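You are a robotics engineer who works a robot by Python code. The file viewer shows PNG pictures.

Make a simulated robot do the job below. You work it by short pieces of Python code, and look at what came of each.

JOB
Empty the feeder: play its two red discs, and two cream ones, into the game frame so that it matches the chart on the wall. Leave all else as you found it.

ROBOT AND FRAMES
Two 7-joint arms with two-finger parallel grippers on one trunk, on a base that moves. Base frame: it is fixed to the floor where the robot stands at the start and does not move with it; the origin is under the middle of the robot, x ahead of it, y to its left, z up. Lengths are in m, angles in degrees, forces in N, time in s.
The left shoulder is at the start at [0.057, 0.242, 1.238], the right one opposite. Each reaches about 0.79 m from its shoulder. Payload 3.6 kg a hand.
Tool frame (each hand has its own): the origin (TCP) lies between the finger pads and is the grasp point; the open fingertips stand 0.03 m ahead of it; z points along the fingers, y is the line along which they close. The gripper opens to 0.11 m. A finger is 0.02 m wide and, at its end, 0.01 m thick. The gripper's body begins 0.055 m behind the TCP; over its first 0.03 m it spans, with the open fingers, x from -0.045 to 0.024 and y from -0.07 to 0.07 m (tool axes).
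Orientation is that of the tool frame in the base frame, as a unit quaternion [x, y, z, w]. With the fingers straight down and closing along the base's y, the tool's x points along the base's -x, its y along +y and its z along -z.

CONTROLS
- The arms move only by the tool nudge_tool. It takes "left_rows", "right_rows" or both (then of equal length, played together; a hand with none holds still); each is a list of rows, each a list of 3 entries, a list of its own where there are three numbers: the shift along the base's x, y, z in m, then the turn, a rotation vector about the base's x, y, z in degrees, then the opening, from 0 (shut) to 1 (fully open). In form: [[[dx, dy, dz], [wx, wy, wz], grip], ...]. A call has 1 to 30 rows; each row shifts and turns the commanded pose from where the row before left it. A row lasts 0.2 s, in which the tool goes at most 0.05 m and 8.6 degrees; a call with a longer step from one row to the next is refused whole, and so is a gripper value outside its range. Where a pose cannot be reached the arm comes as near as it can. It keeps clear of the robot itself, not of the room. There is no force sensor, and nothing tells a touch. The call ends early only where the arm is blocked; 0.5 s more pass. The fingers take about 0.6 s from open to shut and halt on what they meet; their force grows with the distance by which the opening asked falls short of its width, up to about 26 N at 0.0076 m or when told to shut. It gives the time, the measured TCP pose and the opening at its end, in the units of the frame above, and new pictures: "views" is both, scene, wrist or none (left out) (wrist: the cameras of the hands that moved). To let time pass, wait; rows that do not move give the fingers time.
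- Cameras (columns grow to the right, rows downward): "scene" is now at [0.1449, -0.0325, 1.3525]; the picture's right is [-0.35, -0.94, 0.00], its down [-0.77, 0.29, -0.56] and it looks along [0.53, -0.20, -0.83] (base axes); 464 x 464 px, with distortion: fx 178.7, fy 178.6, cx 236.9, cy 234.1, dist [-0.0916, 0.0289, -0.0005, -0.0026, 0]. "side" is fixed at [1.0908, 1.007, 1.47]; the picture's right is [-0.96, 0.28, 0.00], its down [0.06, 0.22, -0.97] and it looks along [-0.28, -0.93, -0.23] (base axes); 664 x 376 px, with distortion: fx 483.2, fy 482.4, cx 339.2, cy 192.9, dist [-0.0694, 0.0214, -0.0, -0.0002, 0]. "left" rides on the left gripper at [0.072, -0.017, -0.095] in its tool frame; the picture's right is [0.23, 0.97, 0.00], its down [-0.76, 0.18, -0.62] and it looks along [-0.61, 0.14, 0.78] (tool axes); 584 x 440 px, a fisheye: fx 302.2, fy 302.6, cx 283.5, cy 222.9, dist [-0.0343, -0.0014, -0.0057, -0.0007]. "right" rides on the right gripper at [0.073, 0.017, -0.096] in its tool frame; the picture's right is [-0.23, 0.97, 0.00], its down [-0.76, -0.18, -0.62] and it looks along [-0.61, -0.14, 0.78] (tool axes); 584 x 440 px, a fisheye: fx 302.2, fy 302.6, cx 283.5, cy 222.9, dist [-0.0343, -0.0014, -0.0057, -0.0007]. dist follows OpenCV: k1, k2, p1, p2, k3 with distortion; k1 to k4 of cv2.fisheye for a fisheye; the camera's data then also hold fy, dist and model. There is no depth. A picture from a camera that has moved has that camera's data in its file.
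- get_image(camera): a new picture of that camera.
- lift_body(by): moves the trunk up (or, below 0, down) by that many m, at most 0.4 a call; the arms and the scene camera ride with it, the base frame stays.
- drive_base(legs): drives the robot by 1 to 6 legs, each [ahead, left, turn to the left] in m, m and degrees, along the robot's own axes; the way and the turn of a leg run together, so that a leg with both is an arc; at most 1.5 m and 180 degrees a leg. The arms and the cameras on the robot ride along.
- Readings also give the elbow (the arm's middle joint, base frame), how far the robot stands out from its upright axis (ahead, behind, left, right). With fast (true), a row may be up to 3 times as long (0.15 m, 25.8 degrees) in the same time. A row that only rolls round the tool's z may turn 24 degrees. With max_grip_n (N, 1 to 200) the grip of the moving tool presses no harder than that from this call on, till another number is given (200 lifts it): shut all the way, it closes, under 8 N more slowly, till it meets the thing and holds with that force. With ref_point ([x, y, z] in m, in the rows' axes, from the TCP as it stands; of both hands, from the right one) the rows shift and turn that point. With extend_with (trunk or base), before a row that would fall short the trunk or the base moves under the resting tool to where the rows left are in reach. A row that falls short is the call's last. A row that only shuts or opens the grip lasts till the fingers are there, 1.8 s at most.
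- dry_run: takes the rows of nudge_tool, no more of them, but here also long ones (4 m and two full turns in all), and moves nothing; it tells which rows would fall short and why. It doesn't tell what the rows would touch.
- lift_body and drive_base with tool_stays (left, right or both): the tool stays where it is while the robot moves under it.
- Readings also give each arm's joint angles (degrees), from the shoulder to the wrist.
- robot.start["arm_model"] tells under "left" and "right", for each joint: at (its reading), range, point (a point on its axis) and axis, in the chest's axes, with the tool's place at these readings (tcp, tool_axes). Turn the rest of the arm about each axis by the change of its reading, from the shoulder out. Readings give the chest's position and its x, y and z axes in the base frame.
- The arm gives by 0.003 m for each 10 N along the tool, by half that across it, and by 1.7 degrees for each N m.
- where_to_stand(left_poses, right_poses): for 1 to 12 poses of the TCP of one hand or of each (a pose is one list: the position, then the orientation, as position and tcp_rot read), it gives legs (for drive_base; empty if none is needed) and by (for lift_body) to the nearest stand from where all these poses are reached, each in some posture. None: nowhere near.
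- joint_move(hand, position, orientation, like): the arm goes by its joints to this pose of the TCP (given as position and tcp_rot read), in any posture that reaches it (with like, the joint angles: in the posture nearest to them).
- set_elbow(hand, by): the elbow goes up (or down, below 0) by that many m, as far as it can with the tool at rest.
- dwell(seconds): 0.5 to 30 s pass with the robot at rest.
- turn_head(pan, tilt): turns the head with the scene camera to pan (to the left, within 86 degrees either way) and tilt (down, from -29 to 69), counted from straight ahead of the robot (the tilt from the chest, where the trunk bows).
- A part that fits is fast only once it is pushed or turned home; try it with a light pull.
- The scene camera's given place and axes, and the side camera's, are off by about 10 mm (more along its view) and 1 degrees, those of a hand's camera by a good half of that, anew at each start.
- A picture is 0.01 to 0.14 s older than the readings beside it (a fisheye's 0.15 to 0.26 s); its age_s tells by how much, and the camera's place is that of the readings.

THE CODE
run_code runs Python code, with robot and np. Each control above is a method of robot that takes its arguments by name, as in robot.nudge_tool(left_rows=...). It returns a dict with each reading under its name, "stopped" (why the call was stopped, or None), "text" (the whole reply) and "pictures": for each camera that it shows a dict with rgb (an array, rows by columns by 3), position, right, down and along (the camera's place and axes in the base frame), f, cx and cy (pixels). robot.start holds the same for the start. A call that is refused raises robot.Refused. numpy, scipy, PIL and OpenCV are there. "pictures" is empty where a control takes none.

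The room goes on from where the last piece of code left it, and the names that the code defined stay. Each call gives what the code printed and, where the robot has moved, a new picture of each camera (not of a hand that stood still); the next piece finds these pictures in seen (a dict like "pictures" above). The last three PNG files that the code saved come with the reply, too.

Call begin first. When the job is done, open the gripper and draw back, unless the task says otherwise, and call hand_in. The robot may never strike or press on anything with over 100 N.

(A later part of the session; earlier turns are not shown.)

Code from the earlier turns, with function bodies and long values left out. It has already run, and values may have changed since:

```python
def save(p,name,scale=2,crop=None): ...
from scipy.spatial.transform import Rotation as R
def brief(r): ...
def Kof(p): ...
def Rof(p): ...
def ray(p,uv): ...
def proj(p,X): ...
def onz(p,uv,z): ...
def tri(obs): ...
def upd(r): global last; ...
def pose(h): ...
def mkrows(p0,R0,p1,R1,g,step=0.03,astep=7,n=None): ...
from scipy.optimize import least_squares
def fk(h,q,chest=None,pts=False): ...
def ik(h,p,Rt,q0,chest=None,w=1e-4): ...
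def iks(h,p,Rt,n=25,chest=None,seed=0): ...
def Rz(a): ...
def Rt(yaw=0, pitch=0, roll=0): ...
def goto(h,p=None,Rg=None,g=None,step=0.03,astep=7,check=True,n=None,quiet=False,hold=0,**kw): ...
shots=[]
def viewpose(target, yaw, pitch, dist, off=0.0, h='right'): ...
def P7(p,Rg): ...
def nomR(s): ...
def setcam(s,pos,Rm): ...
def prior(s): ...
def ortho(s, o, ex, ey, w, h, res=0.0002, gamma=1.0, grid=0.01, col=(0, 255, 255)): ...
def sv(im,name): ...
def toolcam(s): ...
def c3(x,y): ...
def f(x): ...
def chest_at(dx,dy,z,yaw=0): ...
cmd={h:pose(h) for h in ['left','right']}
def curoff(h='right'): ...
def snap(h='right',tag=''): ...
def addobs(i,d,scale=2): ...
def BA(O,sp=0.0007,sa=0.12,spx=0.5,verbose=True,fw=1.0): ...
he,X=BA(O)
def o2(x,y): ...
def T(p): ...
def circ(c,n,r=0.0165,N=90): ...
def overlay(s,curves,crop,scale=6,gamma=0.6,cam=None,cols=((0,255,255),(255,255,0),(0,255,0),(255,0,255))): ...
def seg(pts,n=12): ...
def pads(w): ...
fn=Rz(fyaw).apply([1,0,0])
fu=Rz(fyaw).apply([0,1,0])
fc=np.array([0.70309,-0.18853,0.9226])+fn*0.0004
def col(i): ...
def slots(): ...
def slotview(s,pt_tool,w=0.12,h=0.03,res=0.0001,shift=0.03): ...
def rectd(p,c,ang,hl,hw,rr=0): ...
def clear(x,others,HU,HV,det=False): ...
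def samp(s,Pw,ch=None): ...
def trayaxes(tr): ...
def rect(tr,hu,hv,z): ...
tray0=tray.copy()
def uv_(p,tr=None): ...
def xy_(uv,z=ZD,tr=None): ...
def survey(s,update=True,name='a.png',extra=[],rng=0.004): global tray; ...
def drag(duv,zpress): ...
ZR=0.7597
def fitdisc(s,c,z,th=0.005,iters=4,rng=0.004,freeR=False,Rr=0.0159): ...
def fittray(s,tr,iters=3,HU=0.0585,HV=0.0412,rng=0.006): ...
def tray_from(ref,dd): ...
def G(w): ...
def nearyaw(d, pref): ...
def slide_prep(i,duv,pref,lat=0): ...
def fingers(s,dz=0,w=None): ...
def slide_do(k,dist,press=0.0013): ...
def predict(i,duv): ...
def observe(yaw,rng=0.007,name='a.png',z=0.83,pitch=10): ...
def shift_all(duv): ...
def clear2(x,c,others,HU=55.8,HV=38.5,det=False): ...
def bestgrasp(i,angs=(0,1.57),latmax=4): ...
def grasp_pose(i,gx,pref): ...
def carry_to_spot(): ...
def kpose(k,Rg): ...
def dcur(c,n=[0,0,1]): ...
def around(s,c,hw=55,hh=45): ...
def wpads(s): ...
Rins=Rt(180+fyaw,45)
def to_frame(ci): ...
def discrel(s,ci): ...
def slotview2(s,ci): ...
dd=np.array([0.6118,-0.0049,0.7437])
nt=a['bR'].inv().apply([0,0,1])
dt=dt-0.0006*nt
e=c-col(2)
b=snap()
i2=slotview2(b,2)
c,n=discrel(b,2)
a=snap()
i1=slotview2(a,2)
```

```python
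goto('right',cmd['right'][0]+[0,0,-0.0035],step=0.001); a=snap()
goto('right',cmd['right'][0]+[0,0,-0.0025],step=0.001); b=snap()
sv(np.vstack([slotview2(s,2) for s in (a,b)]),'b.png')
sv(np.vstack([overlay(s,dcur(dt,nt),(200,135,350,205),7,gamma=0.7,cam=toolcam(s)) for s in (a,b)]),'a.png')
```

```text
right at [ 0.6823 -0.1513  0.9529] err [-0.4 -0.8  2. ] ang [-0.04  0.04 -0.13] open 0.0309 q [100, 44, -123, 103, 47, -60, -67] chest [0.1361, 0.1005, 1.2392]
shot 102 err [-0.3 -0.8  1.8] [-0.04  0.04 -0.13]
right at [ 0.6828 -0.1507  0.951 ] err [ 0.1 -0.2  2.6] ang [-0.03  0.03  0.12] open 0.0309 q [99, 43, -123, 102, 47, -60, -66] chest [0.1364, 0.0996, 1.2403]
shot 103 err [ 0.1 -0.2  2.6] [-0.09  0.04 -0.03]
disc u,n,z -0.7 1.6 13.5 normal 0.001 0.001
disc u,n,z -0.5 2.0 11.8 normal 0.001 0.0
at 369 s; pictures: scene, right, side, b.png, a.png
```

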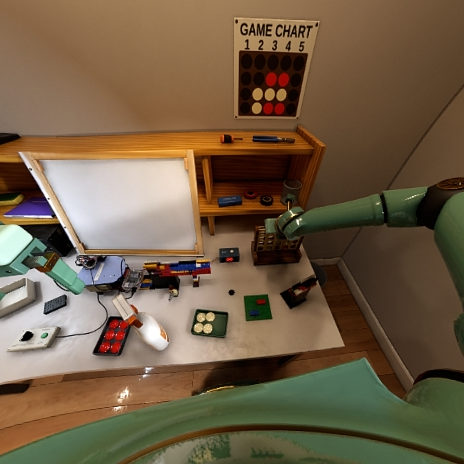

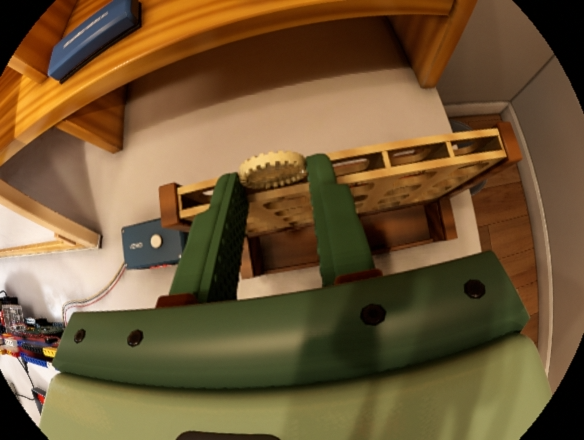

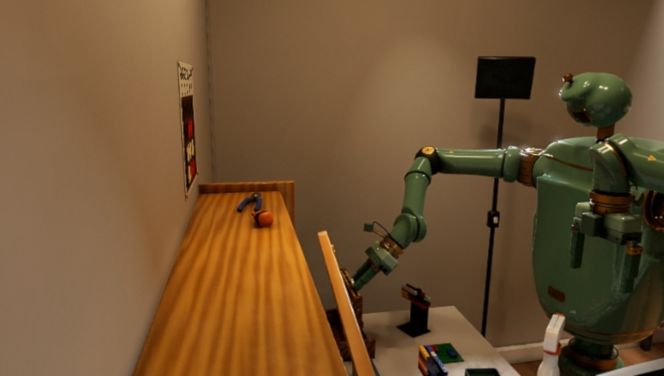

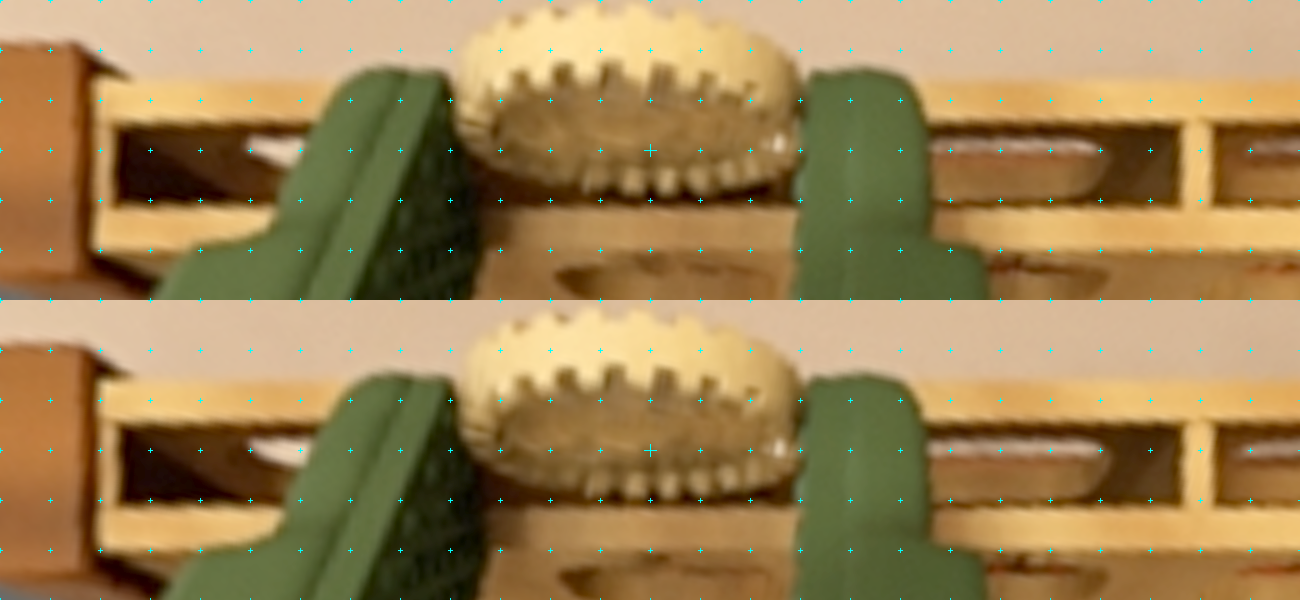

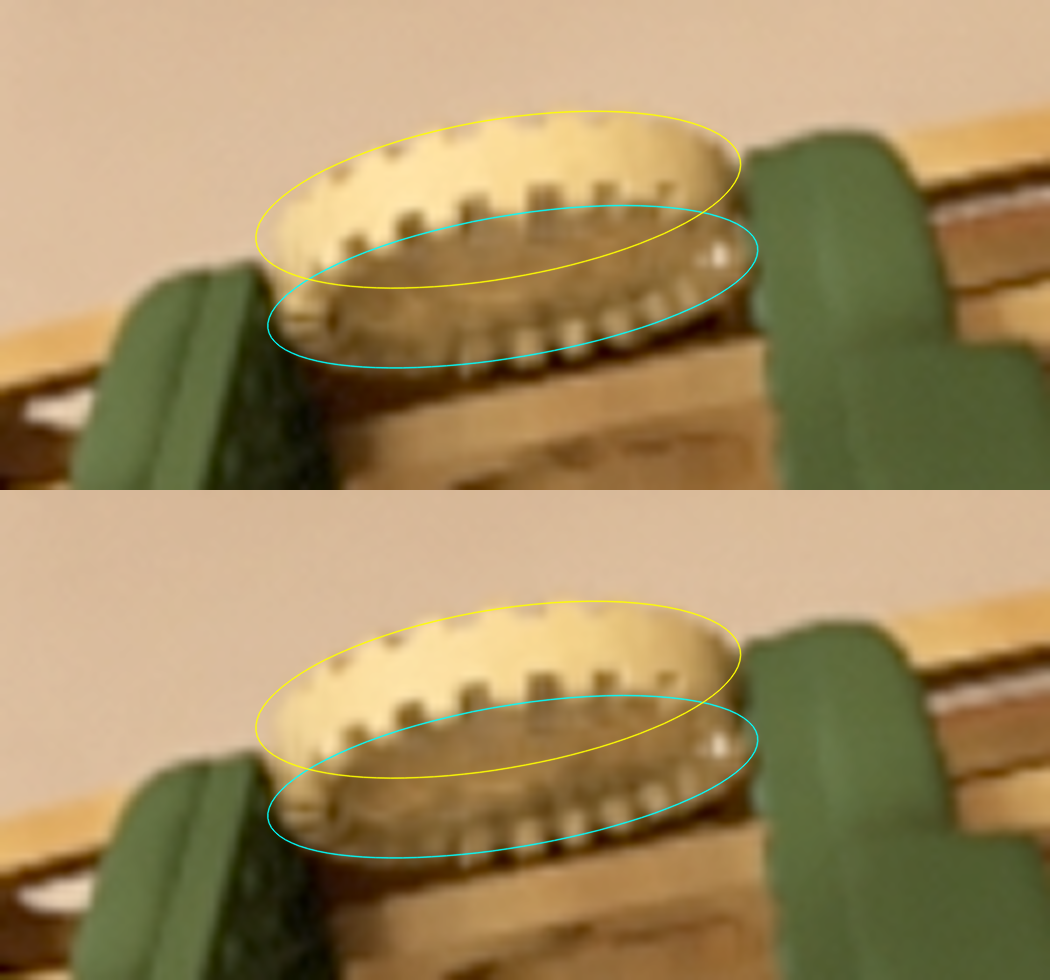

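```python
def align(sref,s,roi):
    # true shift of camera s relative to its given pose, taking sref as right; uses frame top plane
    us=np.concatenate([np.arange(a,b,0.0004) for a,b in roi]); ns=np.arange(-0.006,0.009,0.0004)
    Pw=fc+us[:,None,None]*fu+ns[None,:,None]*fn
    A=samp(sref,Pw); A=(A-A.mean())/A.std()
    def f(x):
        c=dict(s); c['position']=s['position']+x/1000; B=samp(c,Pw); return (((B-B.mean())/B.std())-A).ravel()
    r=least_squares(f,np.zeros(3),diff_step=None,x_scale=1,jac='3-point'); return r.x
roi=[(-0.09,-0.005),(0.082,0.092)]
for i in (100,102,103):
    x=align(shots[101],shots[i],roi); d=(shots[i]['position']+x/1000-shots[101]['position'])*1000
    print(i,'moved u,n,z',round(d@fu,2),round(d@fn,2),round(d[2],2),'commanded',((shots[i]['cp']-shots[101]['cp'])*1000).round(1))
```

```text
100 moved u,n,z -0.01 -0.96 1.81 commanded [-1.1  0.1  2.5]
102 moved u,n,z -0.02 1.37 -3.51 commanded [ 0.   0.  -3.5]
103 moved u,n,z 0.16 1.13 -4.86 commanded [ 0.  0. -6.]
at 369 s; pictures: none, as the robot has not moved
```

```python
goto('right',cmd['right'][0]+[0,0,0.0008]-fn*0.0003,step=0.001,quiet=True)
goto('right',g=G(0.040),hold=4); a=snap()
save(a,'a.png',4,(130,90,430,270))
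```

```text
right at [ 0.6823 -0.1504  0.9506] err [-0.1  0.   1.4] ang [0.02 0.03 0.02] open 0.0399 q [99, 44, -123, 103, 47, -60, -66] chest [0.1361, 0.1005, 1.2401]
shot 104 err [-0.1  0.   1.4] [0.02 0.03 0.02]
at 372 s; pictures: scene, right, side, a.png
```

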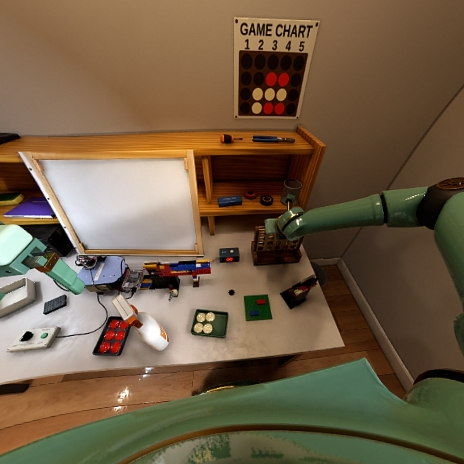

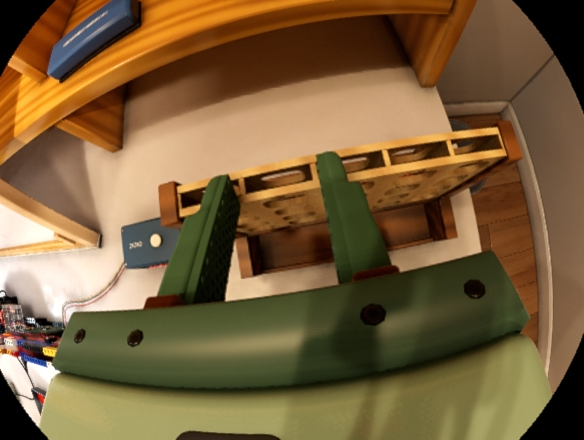

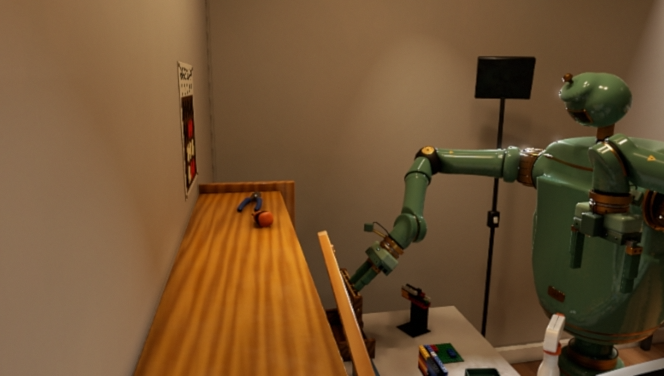

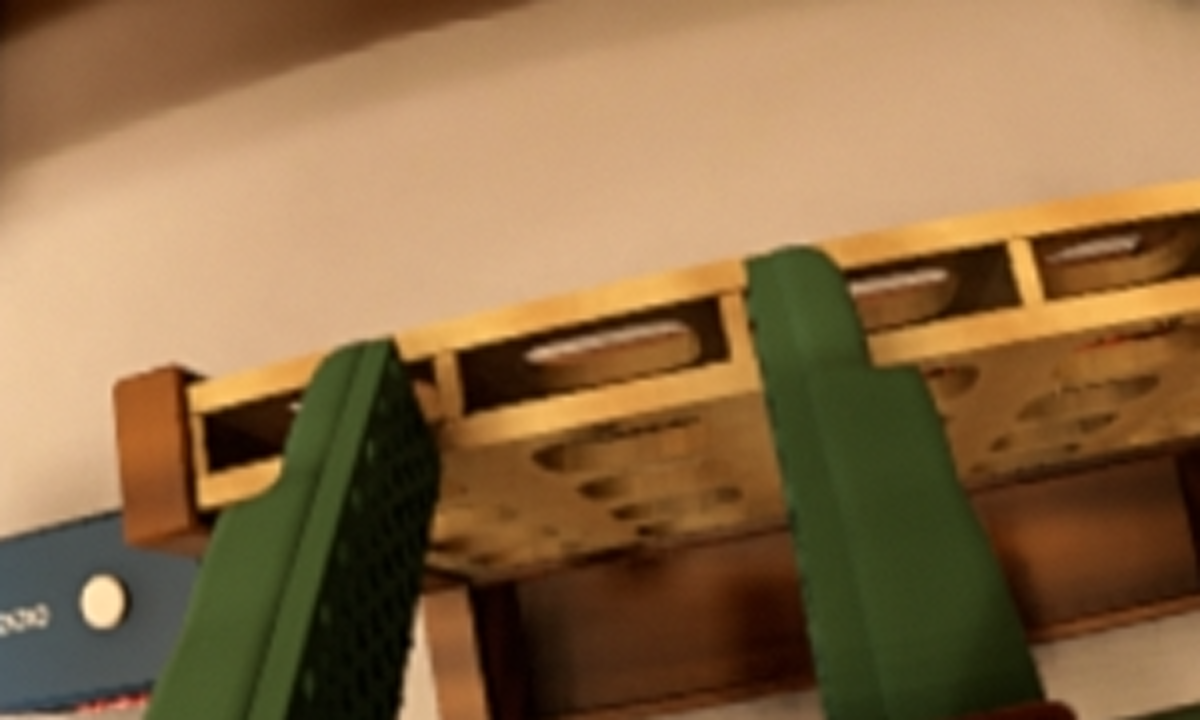

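```python
goto('right',cmd['right'][0]-fn*0.01+[0,0,0.015],step=0.006,quiet=True)
goto('right',T([0.585,-0.08,1.0]),Rins,g=1,step=0.02,quiet=True)
goto('right',None,Rt(0,-45)*R.from_euler('z',-90,degrees=True),astep=7,quiet=True)
goto('right',None,Rt(0,-35),astep=7,quiet=True)
goto('right',T([0.585,-0.15,0.94]),Rt(0,-35),step=0.02); b=snap()
sv(ortho(b,fc-fn*0.008-[0,0,0.075],-fu,[0,0,1],0.22,0.19,res=0.00025,gamma=0.55,grid=0),'a.png')
goto('right',T([0.56,-0.15,1.0]),Rt(0,-20),step=0.02,quiet=True)
goto('right',T([0.47,-0.12,1.0]),Rt(-10,0),step=0.02); c=snap()
save((255*(c['rgb'][::-1,::-1]/255.)**0.7).astype(np.uint8),'b.png',2)
for kk in ['FB1','FB2','FB3','FB4','GA','GC','gear','btn']: print(kk,proj(c,X[kk]).round())
sv(overlay(c,[seg([X[k] for k in ['FB1','FB2','FB3','FB4','FB1']]),seg([X[k] for k in ['GA','GB','GC','GD','GA']]),rect(tray0,0.0585,0.0412,ZR)],(100,0,584,300),2),'c.png')
```

```text
right at [ 0.5853 -0.1506  0.9378] err [ 0.6 -1.  -0.2] ang [-0.18 -0.17  0.18] open 0.1093 q [71, 58, -90, 120, 56, -78, 97] chest [0.1361, 0.1004, 1.2394]
shot 105 err [ 0.5 -1.   0. ] [-0.18 -0.17  0.18]
right at [ 0.4722 -0.1213  0.9999] err [ 2.7 -1.8  1.5] ang [-0.01 -0.11  0.02] open 0.1093 q [89, 56, -92, 127, 115, -104, 114] chest [0.1359, 0.1003, 1.2394]
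shot 106 err [ 3.1 -1.8  1.5] [ 0.1  -0.12  0.13]
FB1 [230.  85.]
FB2 [270. 126.]
FB3 [225. 163.]
FB4 [186. 127.]
GA [285.  40.]
GC [384.  95.]
gear [419. 102.]
btn [432. 228.]
at 387 s; pictures: scene, right, side, a.png, b.png, c.png
```

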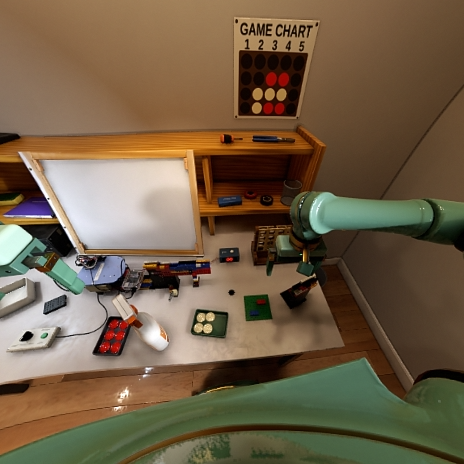

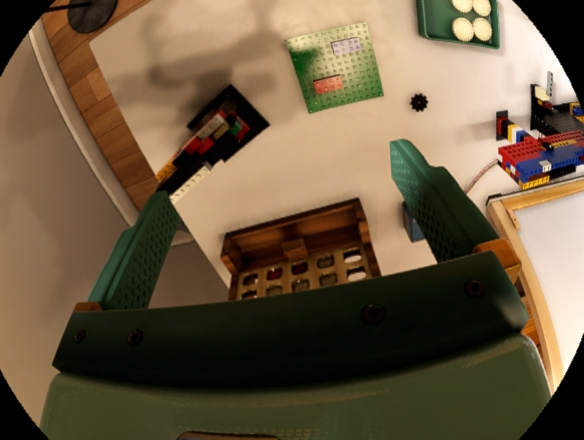

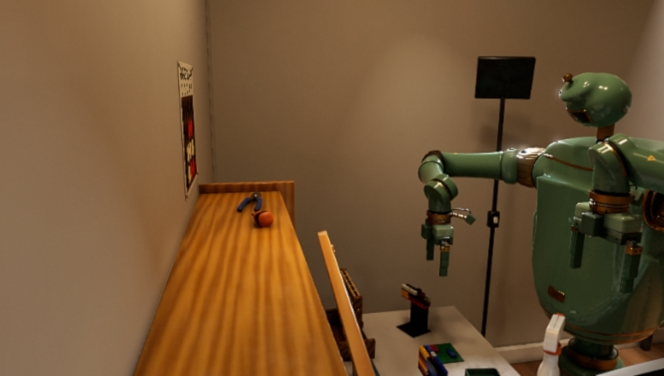

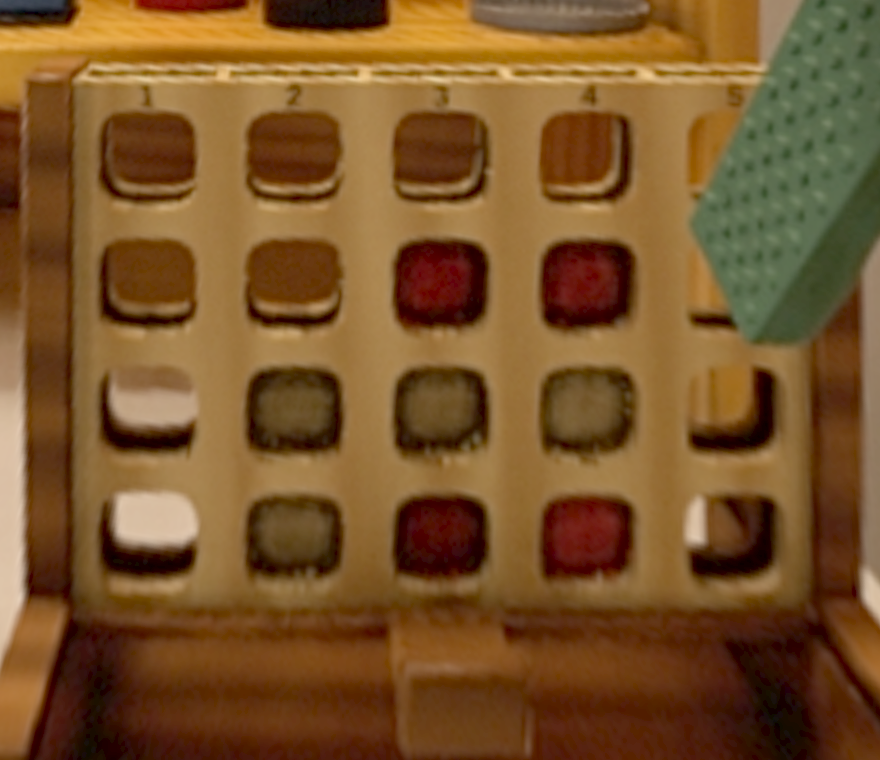

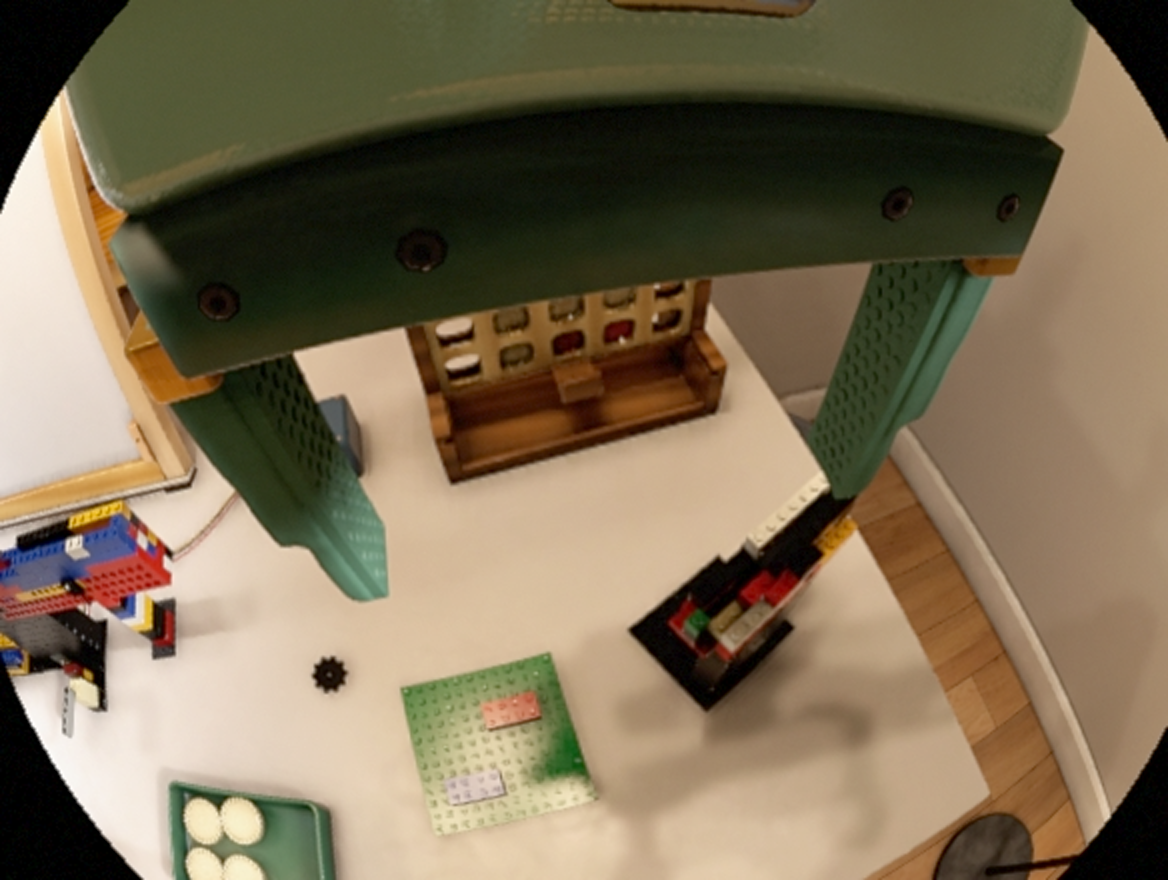

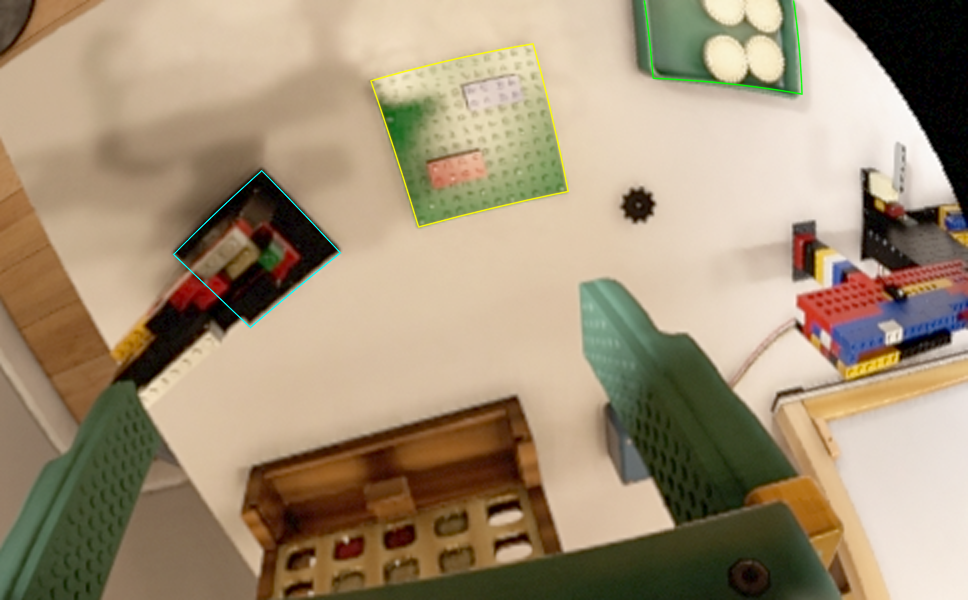

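```python
goto('right',T([0.47,-0.33,1.08]),Rt(0,0),g=1,step=0.025)
r=upd(robot.dwell(seconds=2)); print(r['left_opening'],r['right_opening'])
s=robot.get_image(camera='scene')['pictures']['scene']
save((255*(s['rgb']/255.)**0.7).astype(np.uint8),'a.png',3,(60,0,380,370))
```

```text
right at [ 0.4692 -0.3293  1.0807] err [ 0.2 -0.1  2.1] ang [-0.11 -0.11  0.  ] open 0.1093 q [95, 86, -83, 117, 132, -118, 70] chest [0.1361, 0.1005, 1.2394]
0.11 0.1093
at 391 s; pictures: scene, right, side, a.png
```

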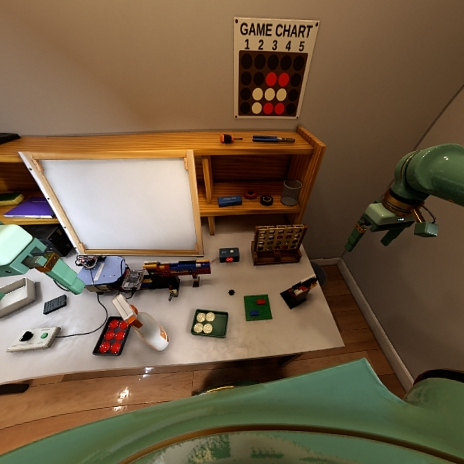

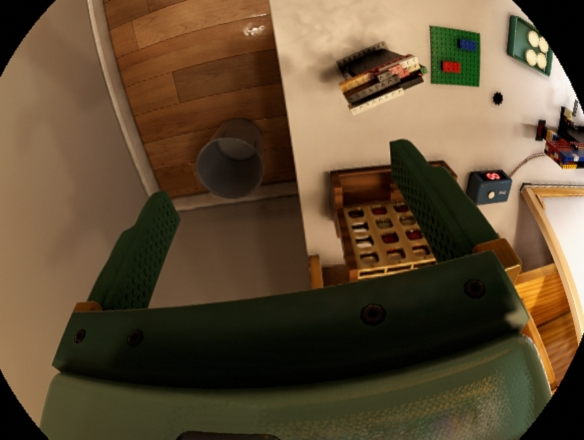

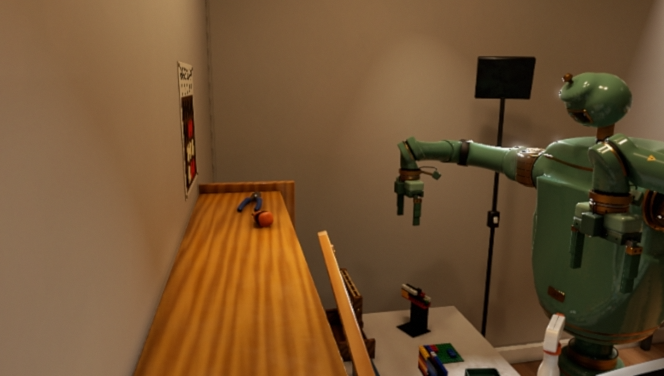

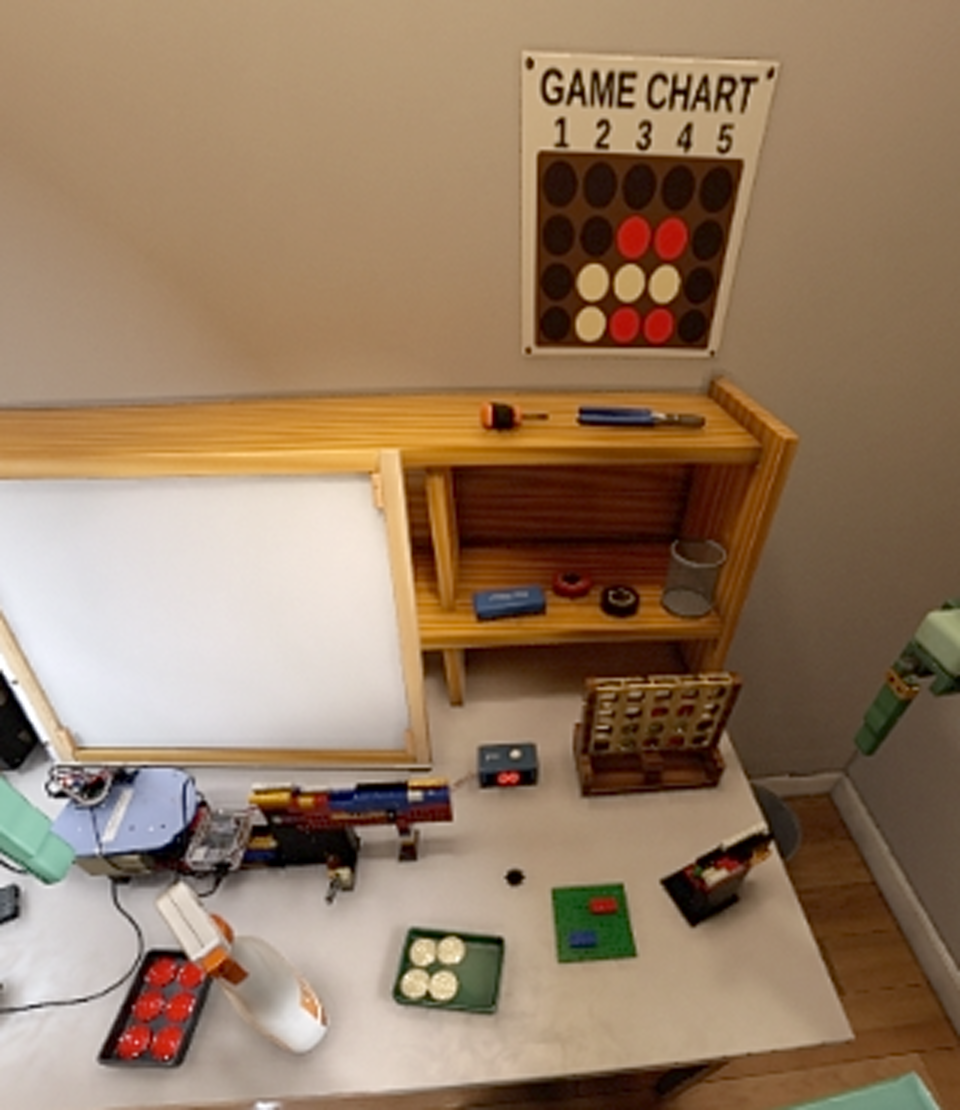

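Request:
hand_in()

```text
Handed in.
```

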